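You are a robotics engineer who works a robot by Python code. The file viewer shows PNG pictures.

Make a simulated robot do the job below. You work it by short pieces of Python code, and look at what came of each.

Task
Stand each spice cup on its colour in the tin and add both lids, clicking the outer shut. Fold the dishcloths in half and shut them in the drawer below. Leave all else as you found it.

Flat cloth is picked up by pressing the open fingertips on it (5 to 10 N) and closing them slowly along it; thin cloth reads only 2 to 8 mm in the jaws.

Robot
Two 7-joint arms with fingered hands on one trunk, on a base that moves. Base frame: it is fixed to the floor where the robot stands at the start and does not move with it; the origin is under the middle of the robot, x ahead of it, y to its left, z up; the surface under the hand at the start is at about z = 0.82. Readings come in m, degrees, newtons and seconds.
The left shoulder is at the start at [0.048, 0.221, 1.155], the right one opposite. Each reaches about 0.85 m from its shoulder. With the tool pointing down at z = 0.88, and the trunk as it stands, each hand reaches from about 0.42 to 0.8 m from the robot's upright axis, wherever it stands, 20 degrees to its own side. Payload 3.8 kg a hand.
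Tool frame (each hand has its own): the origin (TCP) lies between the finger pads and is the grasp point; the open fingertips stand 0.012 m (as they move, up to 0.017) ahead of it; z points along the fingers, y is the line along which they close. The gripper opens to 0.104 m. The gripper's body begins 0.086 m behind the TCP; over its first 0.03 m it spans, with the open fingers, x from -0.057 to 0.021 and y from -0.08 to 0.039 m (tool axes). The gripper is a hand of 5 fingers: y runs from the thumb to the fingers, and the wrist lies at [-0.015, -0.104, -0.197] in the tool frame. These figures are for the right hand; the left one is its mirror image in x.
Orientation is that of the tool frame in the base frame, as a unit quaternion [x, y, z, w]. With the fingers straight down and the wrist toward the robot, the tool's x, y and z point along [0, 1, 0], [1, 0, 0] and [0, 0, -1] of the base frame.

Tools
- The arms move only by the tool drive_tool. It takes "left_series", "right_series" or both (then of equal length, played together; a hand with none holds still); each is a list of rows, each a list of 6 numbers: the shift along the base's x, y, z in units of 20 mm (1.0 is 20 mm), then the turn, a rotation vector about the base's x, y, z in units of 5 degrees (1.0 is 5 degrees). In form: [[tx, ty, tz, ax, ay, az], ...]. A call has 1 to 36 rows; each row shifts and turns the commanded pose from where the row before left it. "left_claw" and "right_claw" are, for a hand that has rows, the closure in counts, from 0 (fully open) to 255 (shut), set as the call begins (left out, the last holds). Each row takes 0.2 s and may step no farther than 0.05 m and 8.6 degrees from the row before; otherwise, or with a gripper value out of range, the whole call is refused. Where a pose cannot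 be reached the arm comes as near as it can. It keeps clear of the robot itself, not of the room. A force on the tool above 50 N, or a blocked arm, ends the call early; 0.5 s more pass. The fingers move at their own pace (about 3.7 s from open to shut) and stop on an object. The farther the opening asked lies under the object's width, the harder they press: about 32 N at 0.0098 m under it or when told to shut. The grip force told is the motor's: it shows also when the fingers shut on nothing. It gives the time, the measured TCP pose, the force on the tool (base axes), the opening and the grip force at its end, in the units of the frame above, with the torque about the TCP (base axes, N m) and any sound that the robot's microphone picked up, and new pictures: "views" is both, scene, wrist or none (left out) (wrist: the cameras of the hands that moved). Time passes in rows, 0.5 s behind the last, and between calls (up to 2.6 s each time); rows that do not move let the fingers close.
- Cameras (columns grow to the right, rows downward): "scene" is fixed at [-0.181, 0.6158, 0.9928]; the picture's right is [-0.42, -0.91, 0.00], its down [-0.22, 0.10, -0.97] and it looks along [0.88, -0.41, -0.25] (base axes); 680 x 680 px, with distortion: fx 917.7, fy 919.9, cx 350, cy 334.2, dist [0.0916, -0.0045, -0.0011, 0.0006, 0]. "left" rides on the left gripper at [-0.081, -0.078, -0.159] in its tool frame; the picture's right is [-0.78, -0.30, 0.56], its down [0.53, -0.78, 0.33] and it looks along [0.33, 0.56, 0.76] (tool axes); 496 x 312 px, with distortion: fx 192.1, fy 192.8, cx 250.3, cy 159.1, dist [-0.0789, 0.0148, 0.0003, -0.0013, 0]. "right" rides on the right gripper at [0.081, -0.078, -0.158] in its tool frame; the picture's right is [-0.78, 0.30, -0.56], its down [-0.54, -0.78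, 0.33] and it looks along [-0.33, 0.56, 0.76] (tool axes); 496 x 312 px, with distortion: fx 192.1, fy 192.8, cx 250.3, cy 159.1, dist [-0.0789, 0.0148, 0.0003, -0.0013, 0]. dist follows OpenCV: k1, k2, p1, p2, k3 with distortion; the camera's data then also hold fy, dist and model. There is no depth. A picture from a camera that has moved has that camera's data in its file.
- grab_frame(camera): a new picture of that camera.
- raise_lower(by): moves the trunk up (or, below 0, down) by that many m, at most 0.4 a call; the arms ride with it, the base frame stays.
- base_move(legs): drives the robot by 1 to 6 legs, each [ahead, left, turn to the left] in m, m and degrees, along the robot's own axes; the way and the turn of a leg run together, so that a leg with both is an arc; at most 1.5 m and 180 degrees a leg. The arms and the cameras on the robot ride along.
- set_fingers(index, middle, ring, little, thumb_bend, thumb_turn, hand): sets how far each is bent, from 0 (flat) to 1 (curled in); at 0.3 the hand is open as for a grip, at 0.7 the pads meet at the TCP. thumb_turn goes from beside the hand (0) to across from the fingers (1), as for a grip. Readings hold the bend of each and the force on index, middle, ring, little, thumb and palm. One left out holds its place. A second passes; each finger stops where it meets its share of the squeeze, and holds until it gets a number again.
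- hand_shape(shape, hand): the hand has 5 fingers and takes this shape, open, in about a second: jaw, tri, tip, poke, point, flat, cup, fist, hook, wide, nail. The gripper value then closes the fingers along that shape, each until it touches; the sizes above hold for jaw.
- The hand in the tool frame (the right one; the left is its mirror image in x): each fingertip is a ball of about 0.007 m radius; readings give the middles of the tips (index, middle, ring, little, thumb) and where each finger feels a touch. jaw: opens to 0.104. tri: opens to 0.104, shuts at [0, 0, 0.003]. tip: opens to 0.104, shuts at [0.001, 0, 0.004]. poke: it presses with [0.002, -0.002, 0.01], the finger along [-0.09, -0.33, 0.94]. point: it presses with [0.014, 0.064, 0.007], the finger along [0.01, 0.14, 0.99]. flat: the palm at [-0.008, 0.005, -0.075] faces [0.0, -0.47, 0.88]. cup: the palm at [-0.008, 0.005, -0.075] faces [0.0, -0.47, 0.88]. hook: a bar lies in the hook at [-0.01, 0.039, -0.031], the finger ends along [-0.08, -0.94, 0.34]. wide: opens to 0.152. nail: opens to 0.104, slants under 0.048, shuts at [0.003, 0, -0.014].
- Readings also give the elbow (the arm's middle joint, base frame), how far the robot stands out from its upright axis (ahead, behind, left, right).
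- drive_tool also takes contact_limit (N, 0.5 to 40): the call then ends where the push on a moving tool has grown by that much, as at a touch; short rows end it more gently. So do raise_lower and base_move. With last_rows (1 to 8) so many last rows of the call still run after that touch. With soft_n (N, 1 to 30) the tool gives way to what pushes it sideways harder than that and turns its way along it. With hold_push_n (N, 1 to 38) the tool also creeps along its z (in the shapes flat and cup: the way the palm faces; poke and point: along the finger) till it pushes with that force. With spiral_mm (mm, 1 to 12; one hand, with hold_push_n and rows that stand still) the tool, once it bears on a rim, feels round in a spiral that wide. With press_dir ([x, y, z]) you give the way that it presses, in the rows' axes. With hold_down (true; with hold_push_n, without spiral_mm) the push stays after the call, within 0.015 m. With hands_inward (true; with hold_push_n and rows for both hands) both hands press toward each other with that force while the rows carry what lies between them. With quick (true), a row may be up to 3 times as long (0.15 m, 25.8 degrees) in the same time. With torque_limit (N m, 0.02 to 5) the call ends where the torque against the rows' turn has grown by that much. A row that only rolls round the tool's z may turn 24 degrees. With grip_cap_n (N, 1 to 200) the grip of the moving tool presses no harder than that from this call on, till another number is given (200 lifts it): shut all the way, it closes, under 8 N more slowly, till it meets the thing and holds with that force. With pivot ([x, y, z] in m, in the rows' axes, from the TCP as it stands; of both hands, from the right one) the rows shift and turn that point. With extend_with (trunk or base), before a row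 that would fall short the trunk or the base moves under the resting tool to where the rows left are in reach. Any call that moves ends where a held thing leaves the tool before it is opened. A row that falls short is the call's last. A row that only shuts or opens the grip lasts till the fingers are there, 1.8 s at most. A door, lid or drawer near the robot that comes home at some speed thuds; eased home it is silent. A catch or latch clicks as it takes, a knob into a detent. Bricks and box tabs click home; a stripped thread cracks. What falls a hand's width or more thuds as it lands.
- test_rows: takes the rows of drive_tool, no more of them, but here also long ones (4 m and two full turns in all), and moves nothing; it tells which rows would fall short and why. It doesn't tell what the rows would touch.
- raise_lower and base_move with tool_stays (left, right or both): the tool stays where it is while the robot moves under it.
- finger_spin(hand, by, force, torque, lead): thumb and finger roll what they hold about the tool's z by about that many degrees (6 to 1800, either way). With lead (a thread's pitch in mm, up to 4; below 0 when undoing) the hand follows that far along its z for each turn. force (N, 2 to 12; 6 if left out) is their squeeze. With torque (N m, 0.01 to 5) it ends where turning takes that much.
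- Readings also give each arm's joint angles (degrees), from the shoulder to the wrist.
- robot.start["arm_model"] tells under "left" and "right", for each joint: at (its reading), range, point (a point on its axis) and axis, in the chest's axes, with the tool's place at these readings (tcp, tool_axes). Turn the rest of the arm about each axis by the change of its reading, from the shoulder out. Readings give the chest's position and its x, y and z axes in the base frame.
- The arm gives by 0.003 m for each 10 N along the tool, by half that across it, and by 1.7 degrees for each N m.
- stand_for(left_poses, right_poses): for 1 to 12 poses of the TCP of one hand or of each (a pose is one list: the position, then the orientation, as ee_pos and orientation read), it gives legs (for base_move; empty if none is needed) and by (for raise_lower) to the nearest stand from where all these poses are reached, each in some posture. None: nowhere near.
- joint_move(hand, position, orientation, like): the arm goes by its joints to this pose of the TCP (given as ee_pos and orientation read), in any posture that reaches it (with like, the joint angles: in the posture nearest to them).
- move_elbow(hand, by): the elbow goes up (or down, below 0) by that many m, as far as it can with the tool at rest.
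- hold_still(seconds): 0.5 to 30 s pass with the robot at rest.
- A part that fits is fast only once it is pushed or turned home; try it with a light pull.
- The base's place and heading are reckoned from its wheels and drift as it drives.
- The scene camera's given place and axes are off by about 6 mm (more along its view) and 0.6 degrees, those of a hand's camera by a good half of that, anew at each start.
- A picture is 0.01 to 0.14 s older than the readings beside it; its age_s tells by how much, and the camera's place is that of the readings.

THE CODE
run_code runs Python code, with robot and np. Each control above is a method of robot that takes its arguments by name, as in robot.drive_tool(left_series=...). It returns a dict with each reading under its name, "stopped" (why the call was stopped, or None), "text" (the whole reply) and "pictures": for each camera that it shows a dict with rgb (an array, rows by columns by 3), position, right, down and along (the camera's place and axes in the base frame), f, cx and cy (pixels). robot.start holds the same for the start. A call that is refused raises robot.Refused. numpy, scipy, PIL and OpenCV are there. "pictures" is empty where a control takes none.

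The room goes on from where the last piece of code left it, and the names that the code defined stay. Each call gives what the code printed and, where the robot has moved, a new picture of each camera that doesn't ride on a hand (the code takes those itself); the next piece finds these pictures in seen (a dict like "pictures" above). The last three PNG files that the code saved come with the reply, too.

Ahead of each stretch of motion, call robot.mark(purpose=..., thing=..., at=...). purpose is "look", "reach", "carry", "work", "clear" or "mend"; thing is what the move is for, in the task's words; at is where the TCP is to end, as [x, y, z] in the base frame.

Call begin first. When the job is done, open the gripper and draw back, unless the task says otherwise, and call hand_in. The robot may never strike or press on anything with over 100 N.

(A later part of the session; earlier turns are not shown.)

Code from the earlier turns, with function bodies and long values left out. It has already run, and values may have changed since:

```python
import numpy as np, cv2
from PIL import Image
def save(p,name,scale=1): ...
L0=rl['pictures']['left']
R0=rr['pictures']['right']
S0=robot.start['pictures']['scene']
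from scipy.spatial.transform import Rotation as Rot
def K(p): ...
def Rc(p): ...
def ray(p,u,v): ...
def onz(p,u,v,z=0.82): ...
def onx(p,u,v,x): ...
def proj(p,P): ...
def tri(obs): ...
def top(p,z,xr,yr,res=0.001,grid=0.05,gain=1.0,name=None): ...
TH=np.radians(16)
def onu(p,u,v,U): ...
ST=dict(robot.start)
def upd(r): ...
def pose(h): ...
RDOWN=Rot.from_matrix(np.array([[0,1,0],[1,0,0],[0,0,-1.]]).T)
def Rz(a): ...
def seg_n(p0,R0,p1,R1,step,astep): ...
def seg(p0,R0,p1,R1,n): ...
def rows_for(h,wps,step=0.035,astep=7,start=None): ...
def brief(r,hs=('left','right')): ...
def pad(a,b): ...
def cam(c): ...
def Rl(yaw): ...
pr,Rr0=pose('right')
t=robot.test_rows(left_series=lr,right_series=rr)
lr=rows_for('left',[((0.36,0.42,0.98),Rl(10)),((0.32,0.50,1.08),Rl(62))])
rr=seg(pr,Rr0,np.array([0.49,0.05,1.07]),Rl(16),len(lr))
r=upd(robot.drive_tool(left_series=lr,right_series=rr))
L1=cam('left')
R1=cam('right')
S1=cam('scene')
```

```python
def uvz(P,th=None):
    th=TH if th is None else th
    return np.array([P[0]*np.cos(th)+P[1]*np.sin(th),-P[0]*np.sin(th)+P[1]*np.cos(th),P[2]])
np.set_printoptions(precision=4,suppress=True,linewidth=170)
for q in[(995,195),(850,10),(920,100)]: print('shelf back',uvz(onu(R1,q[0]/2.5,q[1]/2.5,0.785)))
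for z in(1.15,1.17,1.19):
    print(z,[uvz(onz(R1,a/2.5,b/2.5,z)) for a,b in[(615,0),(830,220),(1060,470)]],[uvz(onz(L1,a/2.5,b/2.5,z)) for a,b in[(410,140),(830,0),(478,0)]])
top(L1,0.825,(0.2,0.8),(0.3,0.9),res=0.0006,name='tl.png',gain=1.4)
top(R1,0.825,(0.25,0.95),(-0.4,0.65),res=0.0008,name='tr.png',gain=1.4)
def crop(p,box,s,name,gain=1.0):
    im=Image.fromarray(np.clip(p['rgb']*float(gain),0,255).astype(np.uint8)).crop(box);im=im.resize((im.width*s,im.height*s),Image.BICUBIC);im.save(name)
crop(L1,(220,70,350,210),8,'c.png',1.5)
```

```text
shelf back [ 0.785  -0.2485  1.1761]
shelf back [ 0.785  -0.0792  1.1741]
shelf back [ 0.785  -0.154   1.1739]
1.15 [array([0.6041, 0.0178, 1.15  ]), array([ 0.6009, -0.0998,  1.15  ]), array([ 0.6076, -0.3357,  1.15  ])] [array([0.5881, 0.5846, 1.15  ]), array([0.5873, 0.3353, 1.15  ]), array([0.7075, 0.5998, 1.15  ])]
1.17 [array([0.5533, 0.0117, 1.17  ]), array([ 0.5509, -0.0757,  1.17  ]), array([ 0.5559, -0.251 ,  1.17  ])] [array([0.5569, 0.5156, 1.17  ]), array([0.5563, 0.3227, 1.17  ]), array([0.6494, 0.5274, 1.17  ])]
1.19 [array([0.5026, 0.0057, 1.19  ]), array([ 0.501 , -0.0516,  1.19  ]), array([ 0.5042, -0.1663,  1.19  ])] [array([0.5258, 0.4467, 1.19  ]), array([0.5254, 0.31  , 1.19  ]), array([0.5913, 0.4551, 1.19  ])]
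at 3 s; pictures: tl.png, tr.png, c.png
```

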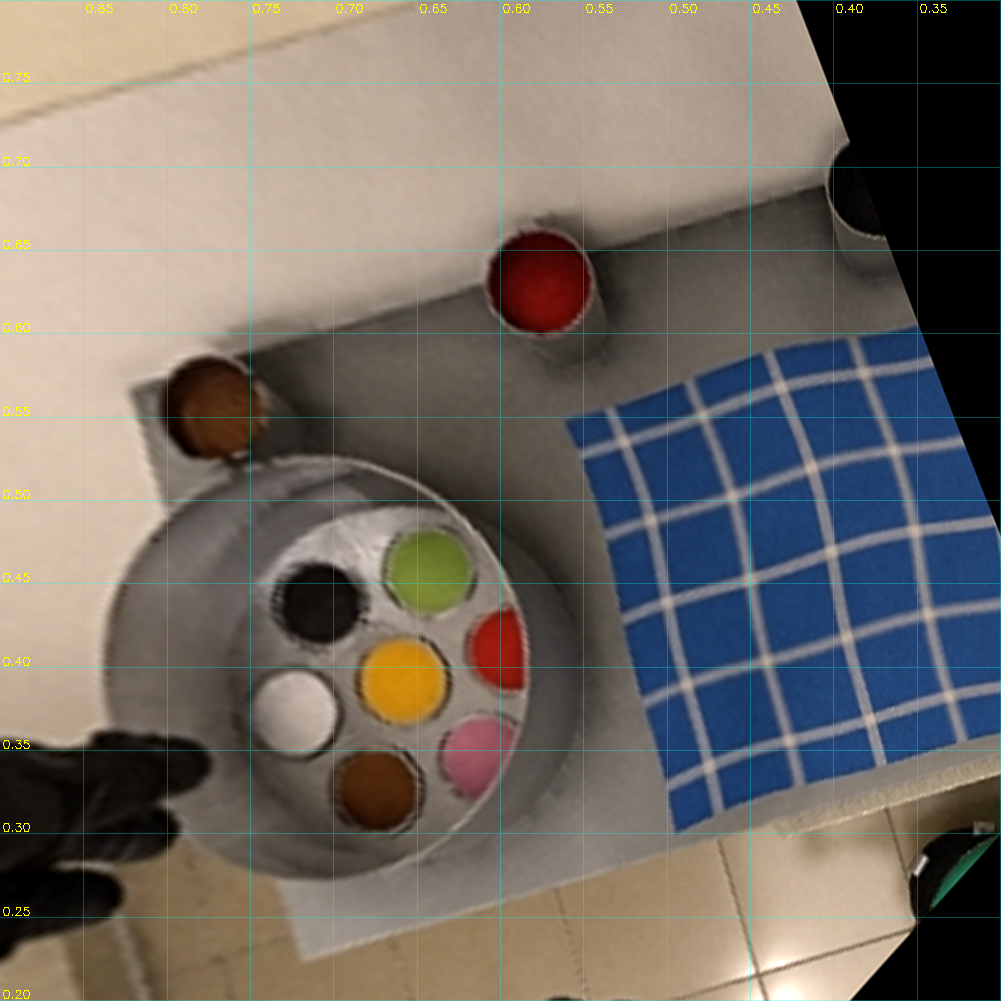

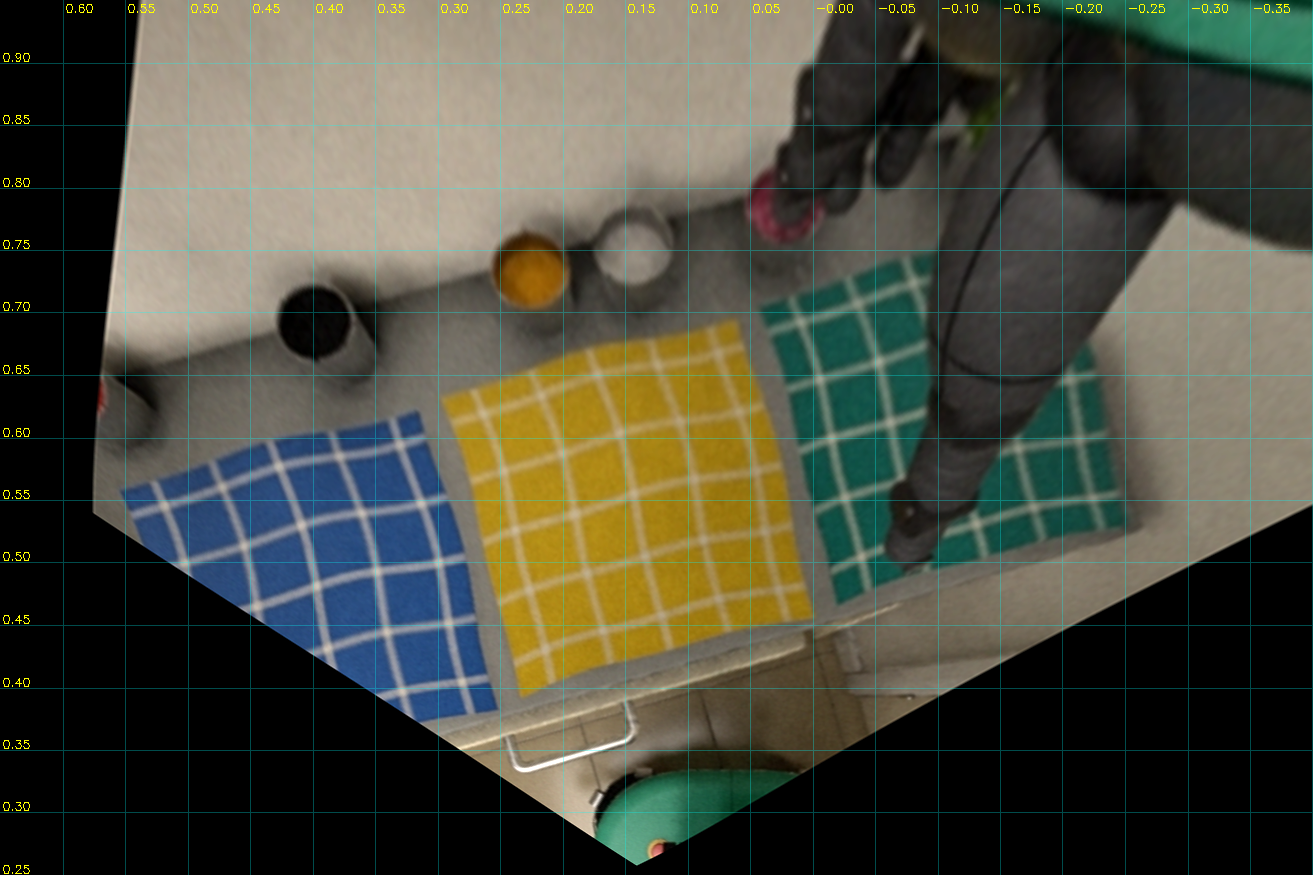

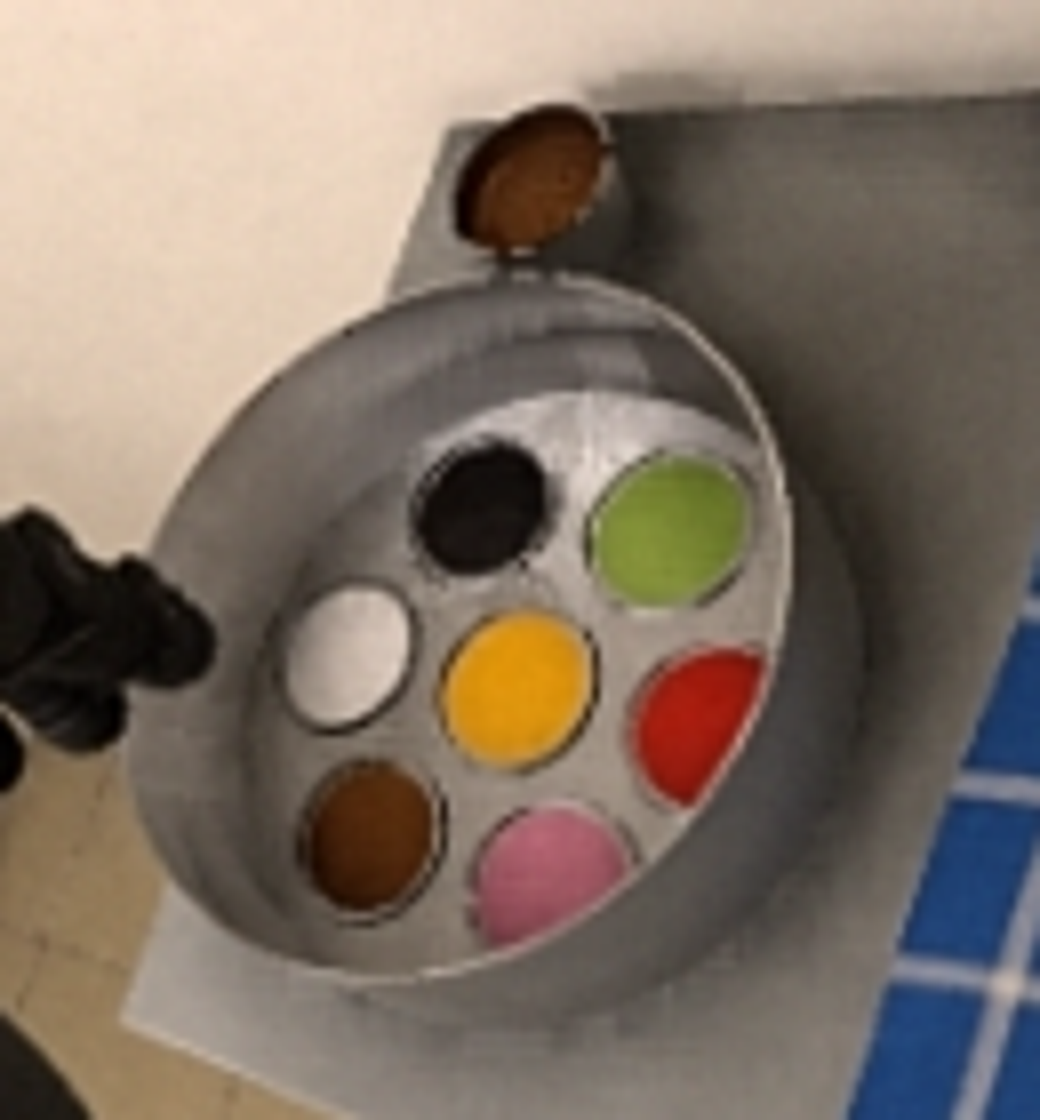

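```python
TH=np.radians(16.0)
def xyz(Q):
    Q=np.array(Q,float);c,s=np.cos(TH),np.sin(TH)
    return np.stack([Q[...,0]*c-Q[...,1]*s,Q[...,0]*s+Q[...,1]*c,Q[...,2]],-1)
def uvz(P):
    P=np.array(P,float);c,s=np.cos(TH),np.sin(TH)
    return np.stack([P[...,0]*c+P[...,1]*s,-P[...,0]*s+P[...,1]*c,P[...,2]],-1)
def topu(p,z,ur,vr,res=0.001,grid=0.05,gain=1.0,name=None):
    xs=np.arange(ur[1],ur[0],-res);ys=np.arange(vr[1],vr[0],-res)
    X,Y=np.meshgrid(xs,ys,indexing='ij');P=xyz(np.stack([X.ravel(),Y.ravel(),np.full(X.size,z)],1))
    uv=proj(p,P).astype(np.float32)
    im=cv2.remap(p['rgb'],uv[:,0].reshape(X.shape),uv[:,1].reshape(X.shape),cv2.INTER_CUBIC)
    im=np.clip(im.astype(float)*gain,0,255).astype(np.uint8)
    if grid:
        ov=im.copy()
        for x in np.arange(np.ceil(ur[0]/grid)*grid,ur[1],grid):
            r=int(round((ur[1]-x)/res));cv2.line(ov,(0,r),(im.shape[1],r),(0,255,255),1)
            for q in(im,ov):cv2.putText(q,'%.2f'%x,(2,r-2),0,0.4,(255,255,0),1)
        for y in np.arange(np.ceil(vr[0]/grid)*grid,vr[1],grid):
            c=int(round((vr[1]-y)/res));cv2.line(ov,(c,0),(c,im.shape[0]),(0,255,255),1)
            for q in(im,ov):cv2.putText(q,'%.2f'%y,(c+2,12),0,0.4,(255,255,0),1)
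        im=cv2.addWeighted(im,0.75,ov,0.25,0)
    if name: Image.fromarray(im).save(name)
    return im
from scipy import ndimage as ndi
def crossings(p,z,ur=(0.40,0.72),vr=(-0.42,0.42),res=0.001):
    im=topu(p,z,ur,vr,res,grid=0).astype(np.float32)
    g=im.min(2)/(im.max(2)+8)   # whiteness
    sat=1-g
    a=-ndi.gaussian_filter(g,(2.5,6),order=(2,0));b=-ndi.gaussian_filter(g,(6,2.5),order=(0,2))
    s=np.minimum(a,b)
    s[ndi.gaussian_filter(sat,10)<0.25]=0
    s[ndi.minimum_filter(im.max(2),15)<25]=0
    mx=(s==ndi.maximum_filter(s,25))&(s>0.002)
    out=[]
    for r,c in zip(*np.nonzero(mx)):
        if not(3<r<s.shape[0]-4 and 3<c<s.shape[1]-4): continue
        dr=0.5*(a[r-1,c]-a[r+1,c])/(a[r-1,c]-2*a[r,c]+a[r+1,c]+1e-12);dc=0.5*(b[r,c-1]-b[r,c+1])/(b[r,c-1]-2*b[r,c]+b[r,c+1]+1e-12)
        dr=np.clip(dr,-2,2);dc=np.clip(dc,-2,2)
        Q=np.array([ur[1]-(r+dr)*res,vr[1]-(c+dc)*res,z]);out.append((Q,proj(p,xyz(Q))[0],s[r,c]))
    return out,im
PICS={'L0':L0,'L1':L1,'R0':R0,'R1':R1,'S':S1}
ims=[];CR={}
for k,p in PICS.items():
    CR[k],im=crossings(p,0.832 if k=='S' else 0.823)
    im=np.clip(im*1.3,0,255).astype(np.uint8)
    for Q,_,s in CR[k]: cv2.circle(im,(int(round((0.42-Q[1])/0.001)),int(round((0.72-Q[0])/0.001))),4,(255,0,0),1)
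    ims.append(im)
ims.append(ims[0]*0)
Image.fromarray(np.vstack([np.hstack(ims[0:2]),np.hstack(ims[2:4]),np.hstack(ims[4:6])])).save('c.png')
crop(S1,(160,180,600,300),3,'s.png',1.3)
```

```text
at 3 s; pictures: c.png, s.png
```

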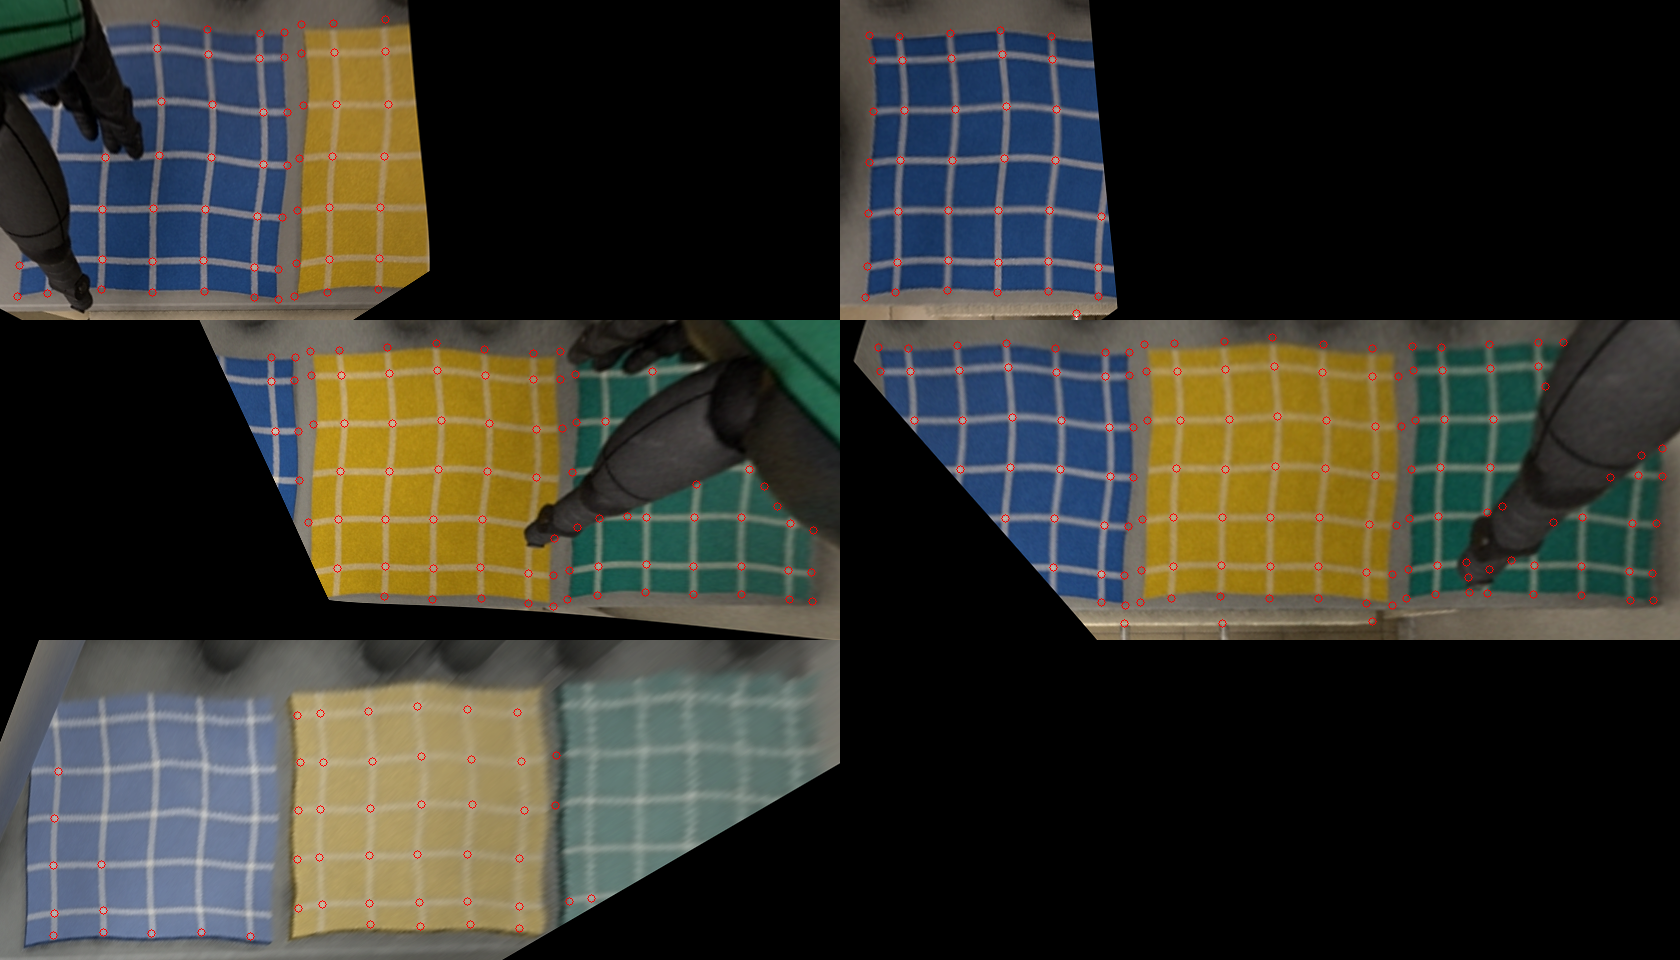

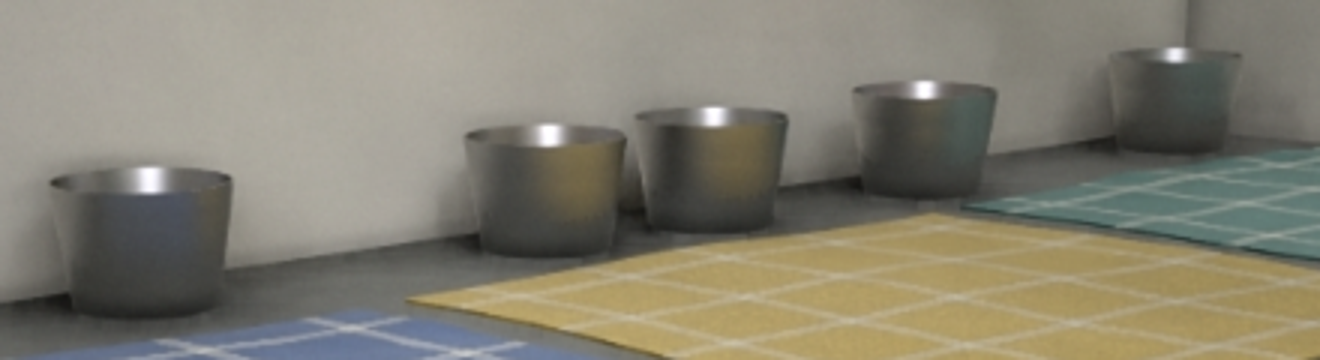

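```python
from scipy.optimize import least_squares
def crossings(p,z,ur=(0.40,0.72),vr=(-0.42,0.42),res=0.001,smin=0.25,thr=0.002):
    im=topu(p,z,ur,vr,res,grid=0).astype(np.float32)
    g=im.min(2)/(im.max(2)+8);sat=1-g
    a=-ndi.gaussian_filter(g,(2.5,6),order=(2,0));b=-ndi.gaussian_filter(g,(6,2.5),order=(0,2))
    s=np.minimum(a,b);s[ndi.gaussian_filter(sat,10)<smin]=0;s[ndi.minimum_filter(im.max(2),15)<25]=0
    mx=(s==ndi.maximum_filter(s,25))&(s>thr);out=[]
    for r,c in zip(*np.nonzero(mx)):
        if not(3<r<s.shape[0]-4 and 3<c<s.shape[1]-4): continue
        dr=0.5*(a[r-1,c]-a[r+1,c])/(a[r-1,c]-2*a[r,c]+a[r+1,c]+1e-12);dc=0.5*(b[r,c-1]-b[r,c+1])/(b[r,c-1]-2*b[r,c]+b[r,c+1]+1e-12)
        Q=np.array([ur[1]-(r+np.clip(dr,-2,2))*res,vr[1]-(c+np.clip(dc,-2,2))*res,z]);out.append((Q,proj(p,xyz(Q))[0],s[r,c]))
    return out,im
CR['S'],_=crossings(S1,0.832,smin=0.1,thr=0.0012)
NOM={}
for c,(v0,dv,u0,du) in {'b':(0.363,0.0505,0.456,0.051),'y':(0.085,0.0485,0.468,0.050),'t':(-0.181,0.0485,0.472,0.050)}.items():
    for i in range(5):
        for j in range(5): NOM[(c,i,j)]=np.array([u0+i*du,v0-j*dv,0.823])
def match(cr,off=(0,0),tol=0.013):
    o={}
    for k,N in NOM.items():
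        d=[np.linalg.norm(Q[:2]-N[:2]-off) for Q,_,_ in cr]
        if d and min(d)<tol:o[k]=cr[int(np.argmin(d))][1]
    return o
OBS={k:match(CR[k],(-0.010,0.008) if k=='S' else (0,0)) for k in PICS}
print({k:len(v) for k,v in OBS.items()})
def adj(p,d):
    # d: 3 shift (camera axes), 3 rotvec deg (camera axes)
    R=Rc(p);q=dict(p);q['position']=p['position']+R.T@d[:3];R2=(R.T@Rot.from_rotvec(d[3:6],degrees=True).as_matrix()).T
    q['right'],q['down'],q['along']=R2;return q
keys=[k for k in NOM if sum(k in o for o in OBS.values())>=2]
names=list(PICS)
def cams_of(x):
    m={'L':x[0:6],'R':x[6:12],'S':x[12:18]}
    return {n:adj(PICS[n],m[n[0]]+x[18+6*i:24+6*i]) for i,n in enumerate(names)}
n0=18+6*len(names)
def res(x):
    cs=cams_of(x);P=x[n0:].reshape(-1,3);r=[]
    for n in names:
        idx=[i for i,k in enumerate(keys) if k in OBS[n]]
        r.append(((proj(cs[n],xyz(P[idx]))-np.array([OBS[n][keys[i]] for i in idx]))/(0.6 if n=='S' else 0.35)).ravel())
    r.append(x[:12]/np.tile([.002]*3+[.2]*3,2));r.append(x[12:18]/np.array([.004,.004,.008,.4,.4,.4]))
    r.append(x[18:n0]/np.tile([.0015]*3+[.15]*3,len(names)))
    r.append((P[:,2]-P[:,2].mean())/0.003)
    return np.concatenate(r)
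x0=np.r_[np.zeros(n0),np.array([NOM[k] for k in keys]).ravel()]
sol=least_squares(res,x0,loss='soft_l1',x_scale='jac')
print(sol.cost,len(sol.fun));print(sol.x[:n0].reshape(-1,6))
P=sol.x[n0:].reshape(-1,3);CS=cams_of(sol.x)
for c in'byt':
    Z=np.full((5,5),np.nan)
    for k,q in zip(keys,P):
        if k[0]==c:Z[k[1],k[2]]=q[2]
    print(c);print(Z[::-1])
LM={k:q for k,q in zip(keys,P)}
print({k:LM[k] for k in keys if k[1] in(0,4) and k[2] in(0,4)})
```

```text
{'L0': 28, 'L1': 22, 'R0': 38, 'R1': 48, 'S': 60}
44.77502775577737 491
[[ 0.0001 -0.0017  0.003  -0.0935  0.1348 -0.0844]
 [-0.      0.0006 -0.0165 -0.0701 -0.072  -0.2334]
 [-0.005   0.0021 -0.0027  0.1149  0.2541  0.5237]
 [ 0.0001 -0.0022  0.0005 -0.0542  0.109  -0.0947]
 [-0.      0.0005  0.0005  0.0033 -0.0257  0.0374]
 [ 0.     -0.0005 -0.001  -0.0357 -0.0576  0.0221]
 [-0.      0.0009 -0.0003 -0.0024  0.0158 -0.1535]
 [-0.0005  0.0003 -0.0001  0.0156  0.0308  0.0468]]
b
[[   nan 0.8286 0.8285 0.8287 0.829 ]
 [0.8283 0.8279 0.8281 0.8286 0.8285]
 [0.828  0.828  0.8278 0.8279 0.8282]
 [0.828  0.8278 0.8278 0.8278 0.828 ]
 [0.828  0.828  0.8279 0.8278 0.8281]]
y
[[0.8285 0.8286 0.8284 0.8286 0.8285]
 [0.8281 0.8281 0.8278 0.8279 0.8281]
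 [0.828  0.828  0.8281 0.828  0.8281]
 [0.828  0.8279 0.8278 0.8277 0.8281]
 [0.8282 0.8277 0.828  0.8278 0.8278]]
t
[[   nan 0.8297 0.8289    nan    nan]
 [0.8283 0.8283    nan    nan    nan]
 [0.8279 0.8277    nan    nan    nan]
 [0.8281 0.8277 0.8289 0.8268 0.8269]
 [0.8275 0.8182 0.8273 0.8277 0.8269]]
{('b', 0, 0): array([0.4595, 0.3627, 0.828 ]), ('b', 0, 4): array([0.4544, 0.1655, 0.8281]), ('b', 4, 4): array([0.654 , 0.1612, 0.829 ]), ('y', 0, 0): array([0.4621, 0.0929, 0.8282]), ('y', 0, 4): array([ 0.4572, -0.1041,  0.8278]), ('y', 4, 0): array([0.6602, 0.089 , 0.8285]), ('y', 4, 4): array([ 0.6566, -0.1084,  0.8285]), ('t', 0, 0): array([ 0.4646, -0.1769,  0.8275]), ('t', 0, 4): array([ 0.4606, -0.3739,  0.8269])}
at 3 s; pictures: none, as the robot has not moved
```

```python
def tips_world(h,st=None):
    st=ST if st is None else st
    return np.array(st[h+'_ee_pos'])+Rot.from_quat(st[h+'_orientation']).apply(np.array(st[h+'_fingertips']))
def zoom(p,box,s,gain=1.0,gamma=1.0):
    a=np.clip(p['rgb']/255.*gain,0,1)**gamma
    x0,y0,x1,y1=box
    M=np.array([[s,0,-x0*s],[0,s,-y0*s]],float)
    return cv2.warpAffine((a*255).astype(np.uint8),M,((x1-x0)*s,(y1-y0)*s),flags=cv2.INTER_CUBIC)
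def dpoly(im,uv,box,s,col,closed=True):
    q=((uv-np.array(box[:2]))*s*16).round().astype(np.int32)
    if np.abs(q).max()<1e6: cv2.polylines(im,[q],closed,col,1,cv2.LINE_AA,4)
def ball(p,C,r=0.007):
    d=C-p['position'];d/=np.linalg.norm(d);a=np.cross(d,[0.3,0.2,1]);a/=np.linalg.norm(a);b=np.cross(d,a);t=np.linspace(0,2*np.pi,24)
    return proj(p,C+r*(np.outer(np.cos(t),a)+np.outer(np.sin(t),b)))
ims=[]
for h,n,box in(('left','L1',(180,110,300,290)),('right','R1',(205,105,325,285))):
    im=zoom(PICS[n],box,6,1.3,0.6)
    for T in tips_world(h):
        dpoly(im,ball(PICS[n],T),box,6,(255,0,0));dpoly(im,ball(CS[n],T),box,6,(0,255,0))
    ims.append(im)
Image.fromarray(np.hstack(ims)).save('c.png')
```

```text
at 3 s; pictures: c.png
```

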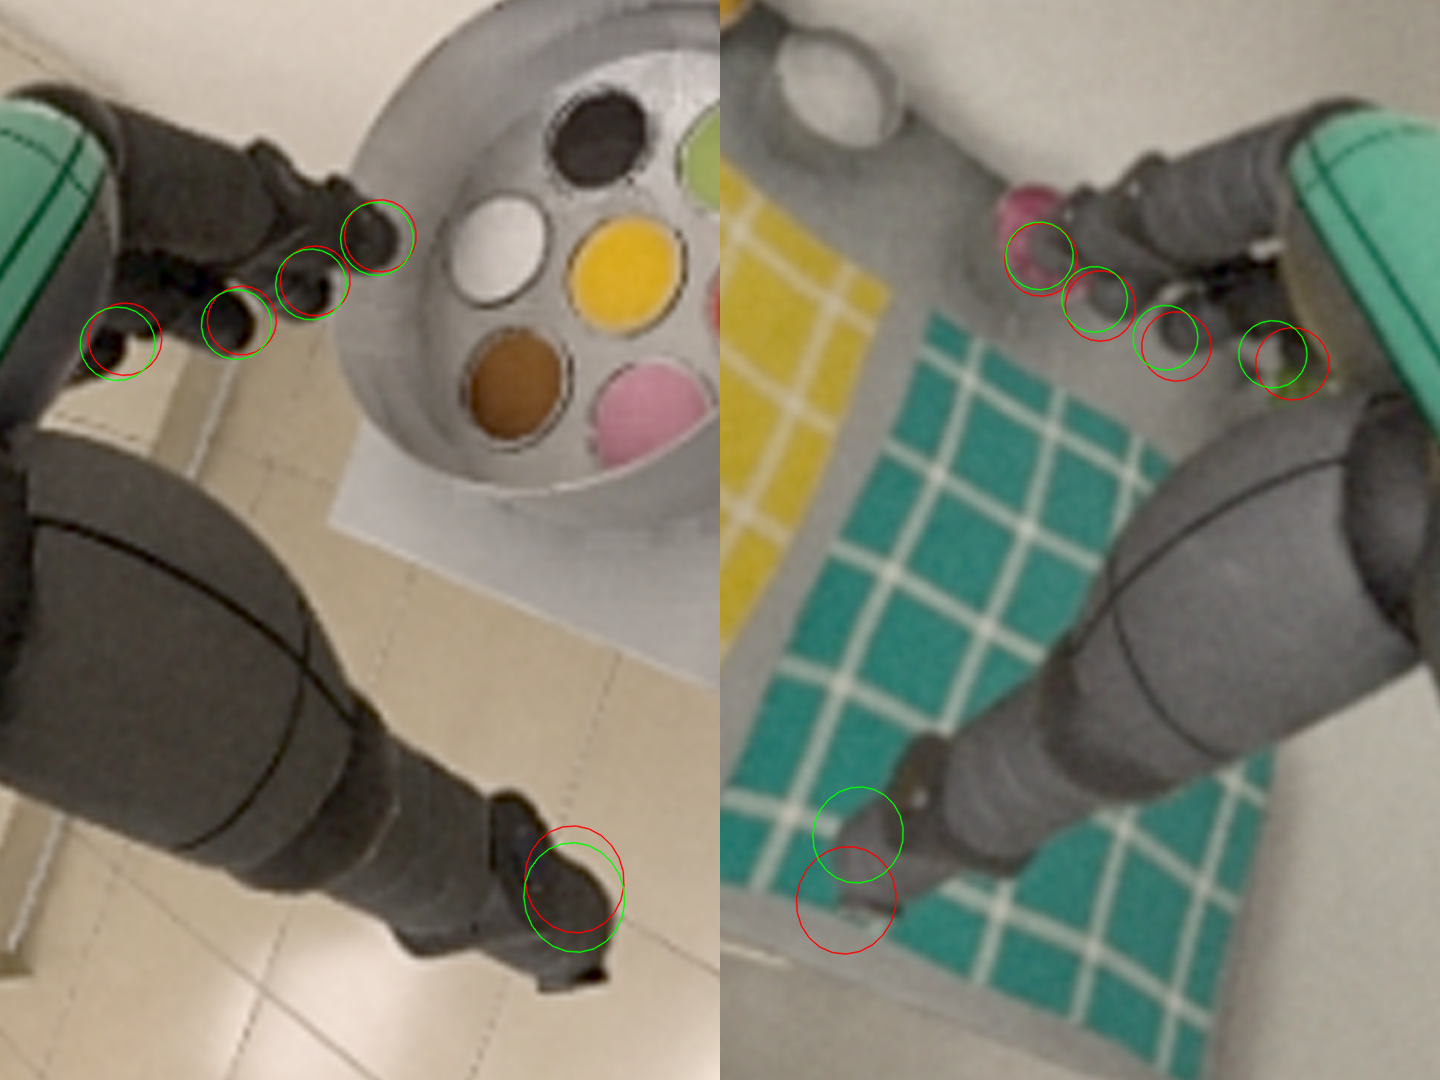

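```python
MOUNT={'left':sol.x[0:6].copy(),'right':sol.x[6:12].copy(),'scene':sol.x[12:18]+sol.x[42:48]}
RAW={}
def cam(c,name=None):
    p=robot.grab_frame(camera=c)['pictures'][c]
    if name: RAW[name]=(c,p,dict(ST))
    return adj(p,MOUNT[c])
ims=[topu(CS[n],0.868,(0.68,0.82),(-0.42,0.64),res=0.0006,gain=1.5,grid=0.02*2.5) for n in('L0','L1','R0','R1')]
Image.fromarray(np.vstack(ims)).save('c.png')
S=CS['S']
for nm,(a,b,c) in {'black':((51,183),(233,179),(148,318)),'yellow':((464,135),(628,133),(548,258)),'white':((635,118),(789,115),(712,234)),'pink':((852,90),(998,89),(924,199)),'green':((1109,55),(1243,54),(1174,154))}.items():
    f=lambda q:((q[0]+.5)/3+160-.5,(q[1]+.5)/3+180-.5)
    a,b,c=f(a),f(b),f(c);m=(np.array(a)+b)/2
    P_=onu(S,*m,0.745);d=np.linalg.norm(P_-S['position']);ang=np.arccos(ray(S,*a)@ray(S,*b))
    print(nm,uvz(P_),'dia',d*ang,'bottom front',uvz(onz(S,*c,0.827)))
for q in[(60,296),(265,266),(430,241),(510,229)]: print('wall',uvz(onz(S,*q,0.827)))
for n,pts in(('L0',[(690,8),(550,178),(460,290)]),('R0',[(275,90),(410,157),(525,212),(660,278)]),('L1',[(760,209),(860,204),(1000,198),(1170,192)])):
    print(n,[uvz(onz(CS[n],u/2.5,v/2.5,0.827))[:2] for u,v in pts])
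print('corner',uvz(onu(S,560,170,0.78)),uvz(onu(S,566,30,0.78)))
```

```text
black [0.745  0.1741 0.8651] dia 0.05707256971991938 bottom front [0.718  0.1914 0.827 ]
yellow [0.745  0.0041 0.8647] dia 0.05875304813855322 bottom front [0.714  0.0305 0.827 ]
white [ 0.745  -0.0786  0.8638] dia 0.057999558598045356 bottom front [ 0.7108 -0.0457  0.827 ]
pink [ 0.745  -0.1984  0.864 ] dia 0.058375006442053 bottom front [ 0.7124 -0.1626  0.827 ]
green [ 0.745  -0.3629  0.8656] dia 0.057218997424955766 bottom front [ 0.7211 -0.3327  0.827 ]
wall [0.7671 0.3135 0.827 ]
wall [0.7685 0.0901 0.827 ]
wall [ 0.7715 -0.1606  0.827 ]
wall [ 0.7714 -0.3121  0.827 ]
L0 [array([0.7709, 0.0308]), array([0.7684, 0.2086]), array([0.7692, 0.3331])]
R0 [array([0.7718, 0.1385]), array([0.7704, 0.0543]), array([ 0.772 , -0.0313]), array([ 0.7749, -0.1594])]
L1 [array([0.7691, 0.538 ]), array([0.7699, 0.4318]), array([0.7716, 0.3167]), array([0.7724, 0.2119])]
corner [ 0.78   -0.4257  0.8965] [ 0.78   -0.4214  1.0776]
at 3 s; pictures: c.png
```

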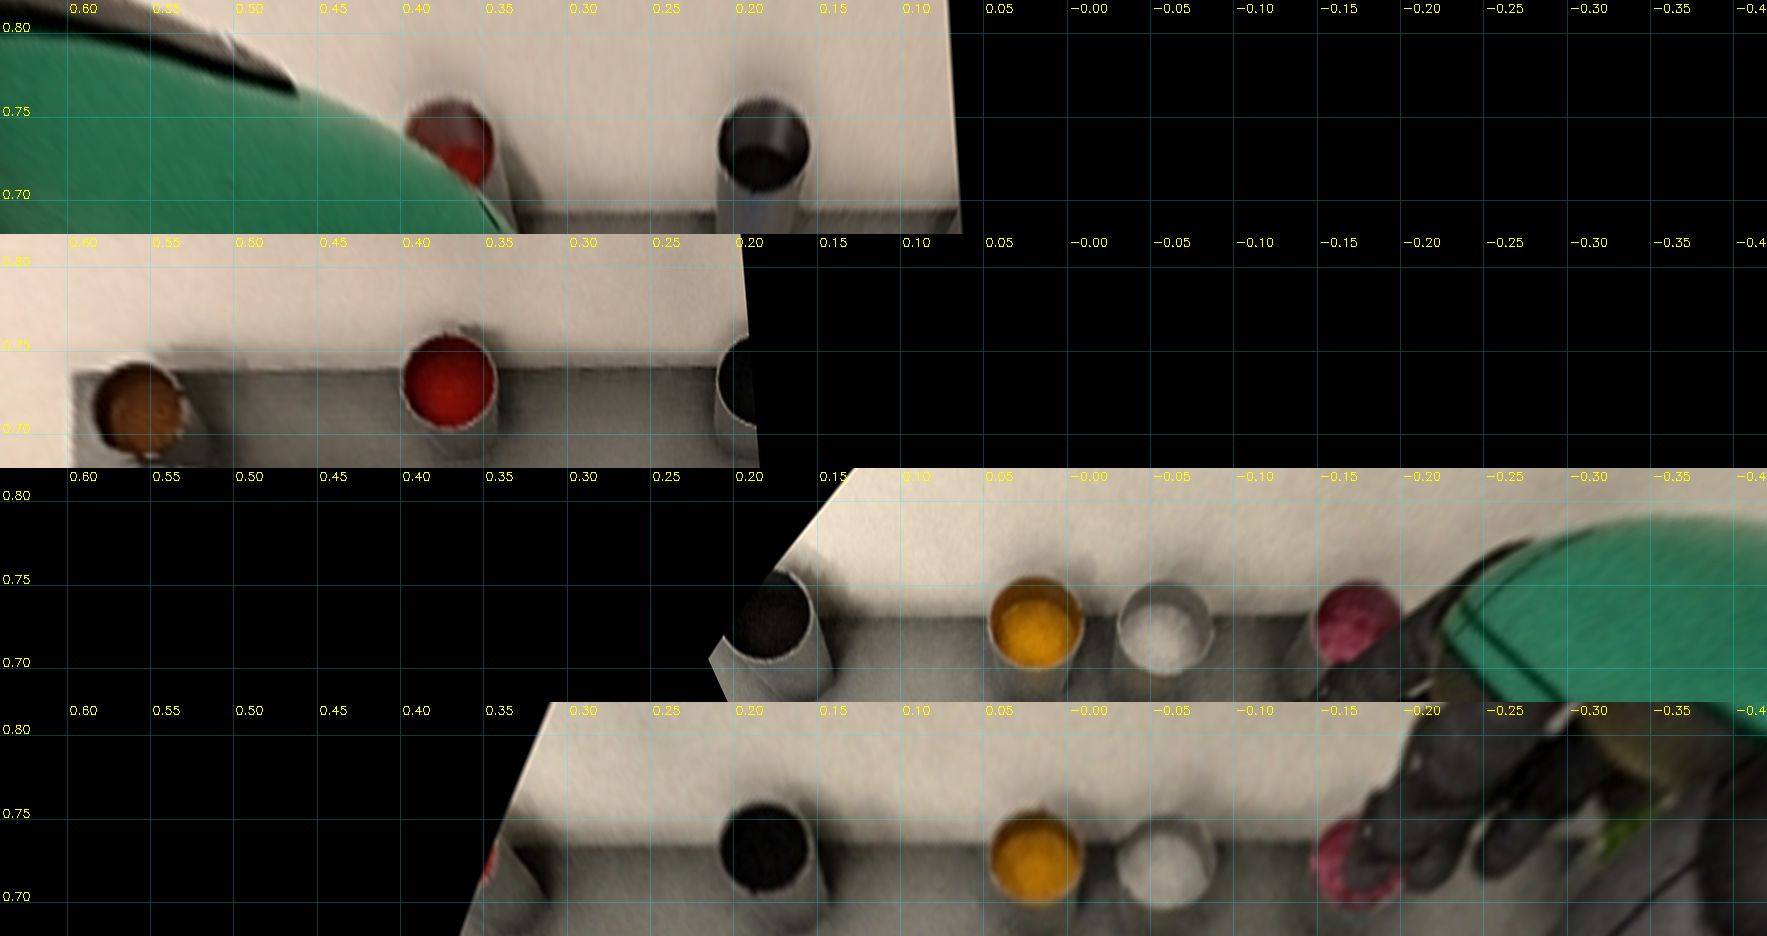

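```python
CUP={'brown':(0.714,0.556),'red':(0.7315,0.370),'black':(0.733,0.182),'yellow':(0.727,0.018),'white':(0.724,-0.059),'pink':(0.725,-0.174),'green':(0.733,-0.347)}
Lc=CS['L1']
rim=[(130,730),(160,555),(260,410),(400,300),(540,275),(670,305),(760,410),(792,540),(765,690),(690,810),(570,915),(400,982),(270,955),(170,875)]
rim=[((a+.5)/8+220-.5,(b+.5)/8+70-.5) for a,b in rim]
srim=[(0,251.5),(25,254),(45,260),(54,268),(45,277),(25,284),(0,290)]
def fr(x):
    return [np.hypot(*(uvz(onz(p,a,b,x[2]))[:2]-x[:2]))-x[3] for p,pts in((Lc,rim),) for a,b in pts]
for z in(0.89,0.9,0.905,0.91):
    s=least_squares(lambda y:fr([y[0],y[1],z,y[2]]),[0.55,0.52,0.1]);print(z,s.x,np.std(s.fun),[round(np.hypot(*(uvz(onz(S,a,b,z))[:2]-s.x[:2]))-s.x[2],4) for a,b in srim])
a=topu(Lc,0.830,(0.40,0.72),(0.36,0.68),res=0.0004,gain=1.5,grid=0.02);Image.fromarray(a).save('c.png')
Image.fromarray(zoom(S1,(0,230,110,440),5,1.5)).save('s.png')
Rr=CS['R1']
for q in[(995,195),(850,10),(920,100)]: print('shelf back',uvz(onu(Rr,q[0]/2.5,q[1]/2.5,0.771)))
for z in(1.17,1.18,1.19):
    print(z,[uvz(onz(Rr,a/2.5,b/2.5,z)) for a,b in[(615,0),(830,220),(1060,470)]],[uvz(onz(Lc,a/2.5,b/2.5,z)) for a,b in[(410,140),(830,0),(478,0)]])
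for U in(0.53,0.54,0.55):print(U,[uvz(onu(Rr,a/2.5,b/2.5,U)) for a,b in[(535,0),(800,240)]],[uvz(onu(Lc,a/2.5,b/2.5,U)) for a,b in[(450,168),(1230,5)]])
print('bracket',uvz(onu(S,441,42,0.76)),uvz(onu(CS['R0'],940/2.5,95/2.5,0.76)),uvz(onu(CS['L0'],80/2.5,195/2.5,0.76)))
print('lid?',[uvz(onz(Rr,a/2.5,b/2.5,1.18)) for a,b in[(690,2),(740,35),(800,57),(845,30)]])
```

```text
0.89 [0.5593 0.5242 0.1047] 0.001843805511621056 [np.float64(0.043), np.float64(0.0382), np.float64(0.0257), np.float64(0.0129), np.float64(-0.0007), np.float64(-0.0124), np.float64(-0.0229)]
0.9 [0.5562 0.5172 0.1017] 0.0017905618566948884 [np.float64(-0.0101), np.float64(-0.0063), np.float64(-0.0041), np.float64(0.0004), np.float64(0.0035), np.float64(0.0037), np.float64(0.0031)]
0.905 [0.5547 0.5137 0.1002] 0.001763940029231817 [np.float64(-0.0279), np.float64(-0.0177), np.float64(-0.0061), np.float64(0.007), np.float64(0.0168), np.float64(0.0212), np.float64(0.0236)]
0.91 [0.5531 0.5102 0.0987] 0.001737318201768768 [np.float64(-0.0324), np.float64(-0.0165), np.float64(0.0026), np.float64(0.0213), np.float64(0.0354), np.float64(0.0424), np.float64(0.0467)]
shelf back [ 0.771  -0.2392  1.1884]
shelf back [ 0.771  -0.072   1.1857]
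shelf back [ 0.771  -0.146   1.1858]
1.17 [array([0.5717, 0.0207, 1.17  ]), array([ 0.5702, -0.0846,  1.17  ]), array([ 0.579 , -0.2988,  1.17  ])] [array([0.5538, 0.508 , 1.17  ]), array([0.5541, 0.3234, 1.17  ]), array([0.6422, 0.5192, 1.17  ])]
1.18 [array([0.5467, 0.0176, 1.18  ]), array([ 0.5454, -0.0727,  1.18  ]), array([ 0.5529, -0.2564,  1.18  ])] [array([0.5384, 0.4738, 1.18  ]), array([0.5386, 0.3171, 1.18  ]), array([0.6135, 0.4833, 1.18  ])]
1.19 [array([0.5216, 0.0146, 1.19  ]), array([ 0.5205, -0.0607,  1.19  ]), array([ 0.5268, -0.2139,  1.19  ])] [array([0.523 , 0.4397, 1.19  ]), array([0.5232, 0.3108, 1.19  ]), array([0.5847, 0.4475, 1.19  ])]
0.53 [array([0.53  , 0.032 , 1.1731]), array([ 0.53  , -0.0651,  1.1755])] [array([0.53  , 0.4524, 1.1702]), array([0.53  , 0.268 , 1.1705])]
0.54 [array([0.54  , 0.0345, 1.1681]), array([ 0.54  , -0.0699,  1.1706])] [array([0.54  , 0.4742, 1.1617]), array([0.54  , 0.2663, 1.1621])]
0.55 [array([0.55  , 0.0369, 1.1632]), array([ 0.55  , -0.0746,  1.1658])] [array([0.55  , 0.496 , 1.1533]), array([0.55  , 0.2646, 1.1537])]
bracket [ 0.76   -0.1613  1.0549] [ 0.76   -0.1751  1.0593] [0.76   0.4006 1.0561]
lid? [array([0.5882, 0.0023, 1.18  ]), array([ 0.6027, -0.0182,  1.18  ]), array([ 0.6425, -0.0467,  1.18  ]), array([ 0.7548, -0.0752,  1.18  ])]
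at 3 s; pictures: c.png, s.png
```

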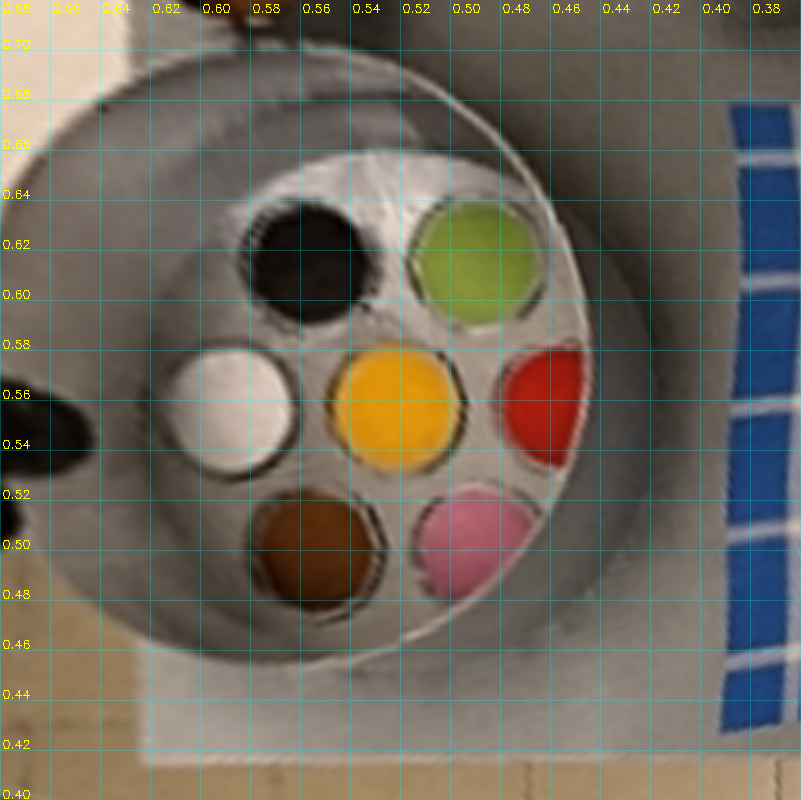

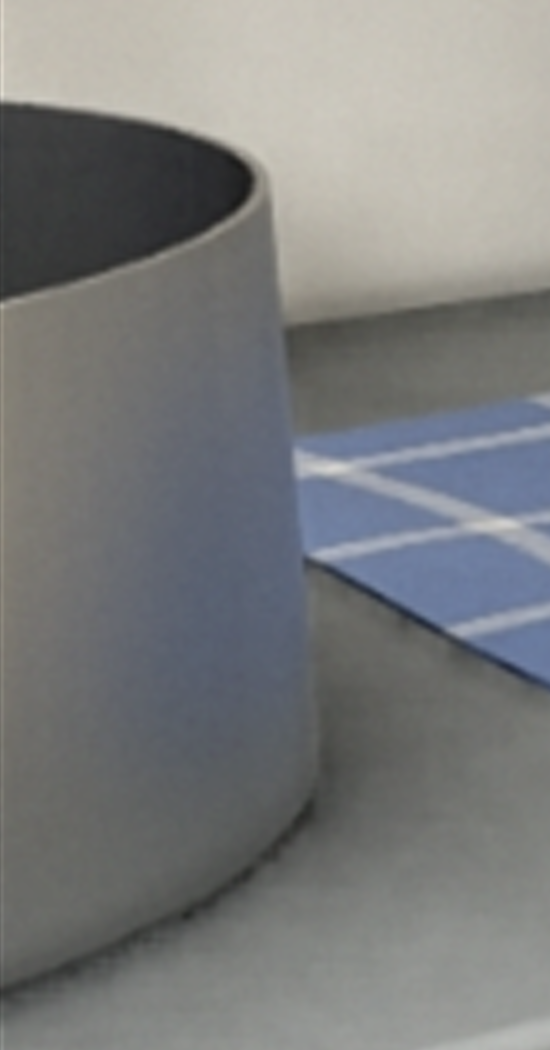

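```python
robot.mark(purpose='reach',thing='spice cups',at=ST['right_ee_pos'])
r=upd(robot.hand_shape(shape='tip',hand='right'));print(r['right_bend'],r['right_fingertips'],r['right_grip_width'])
robot.mark(purpose='reach',thing='spice cups',at=ST['left_ee_pos'])
r=upd(robot.hand_shape(shape='tip',hand='left'));print(r['text'])
L2=cam('left','L2');R2=cam('right','R2')
save(L2,'l.png',2.5);save(R2,'r.png',2.5)
```

```text
[0.31, 0.9, 0.92, 0.92, 0.3, 0.97] [[0.0009, 0.0576, 0.0035], [-0.0084, -0.0035, -0.0422], [-0.0259, -0.0084, -0.0501], [-0.0361, -0.0094, -0.0553], [0.0002, -0.0583, 0.0021]] 0.1032
time: 4.7
left_ee_pos: [0.3196, 0.4997, 1.0798]
left_orientation: [0.242, 0.97, 0.001, -0.003]
left_wrist_force: [0.1, -0.2, -0.3]
left_ft_torque: [0.03, 0.0, 0.01]
left_grip_width: 0.1032
left_finger_force: 0.0
left_shape: tip
left_bend: [0.31, 0.9, 0.92, 0.92, 0.3, 0.97]
left_finger forces: [0.0, 0.1, 0.1, 0.1, 0.1, 0.0]
left_fingertips: [[-0.0008, 0.0578, 0.0035], [0.0089, -0.0028, -0.0435], [0.0248, -0.0087, -0.0499], [0.0358, -0.0103, -0.0544], [-0.0005, -0.0592, 0.0021]]
left_joint angles: [-33.4, 68.9, 74.6, 131.4, 57.4, -115.4, 66.1]
left_elbow: [0.002, 0.504, 1.0911]
right_ee_pos: [0.4896, 0.0507, 1.07]
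right_orientation: [0.603, 0.798, 0.0, 0.0]
right_wrist_force: [-0.2, 0.0, -0.1]
right_ft_torque: [0.0, -0.03, -0.01]
right_grip_width: 0.1039
right_finger_force: 0.1
right_shape: tip
right_bend: [0.3, 0.93, 0.95, 0.96, 0.3, 0.97]
right_finger forces: [0.0, 0.1, 0.1, 0.1, 0.0, 0.1]
right_fingertips: [[0.0, 0.0585, 0.0016], [-0.009, -0.0042, -0.0473], [-0.0255, -0.0064, -0.0553], [-0.036, -0.0091, -0.0608], [-0.0001, -0.059, 0.0021]]
right_joint angles: [91.7, 18.6, -65.4, 104.0, -124.3, 96.5, -120.8]
right_elbow: [0.3331, -0.289, 1.138]
trunk travel left (down, up): [-0.232, 0.224]
robot x, y, heading: [0.0027, -0.0018, -0.0]
stands out: [0.55, 0.33, 0.57, 0.35]
chest position: [0.0086, 0.0, 1.1597]
chest axes: [[0.9912, 0.0, -0.1324], [0.0, 1.0, -0.0001], [0.1324, 0.0001, 0.9912]]
at 5 s; pictures: scene, l.png, r.png
```

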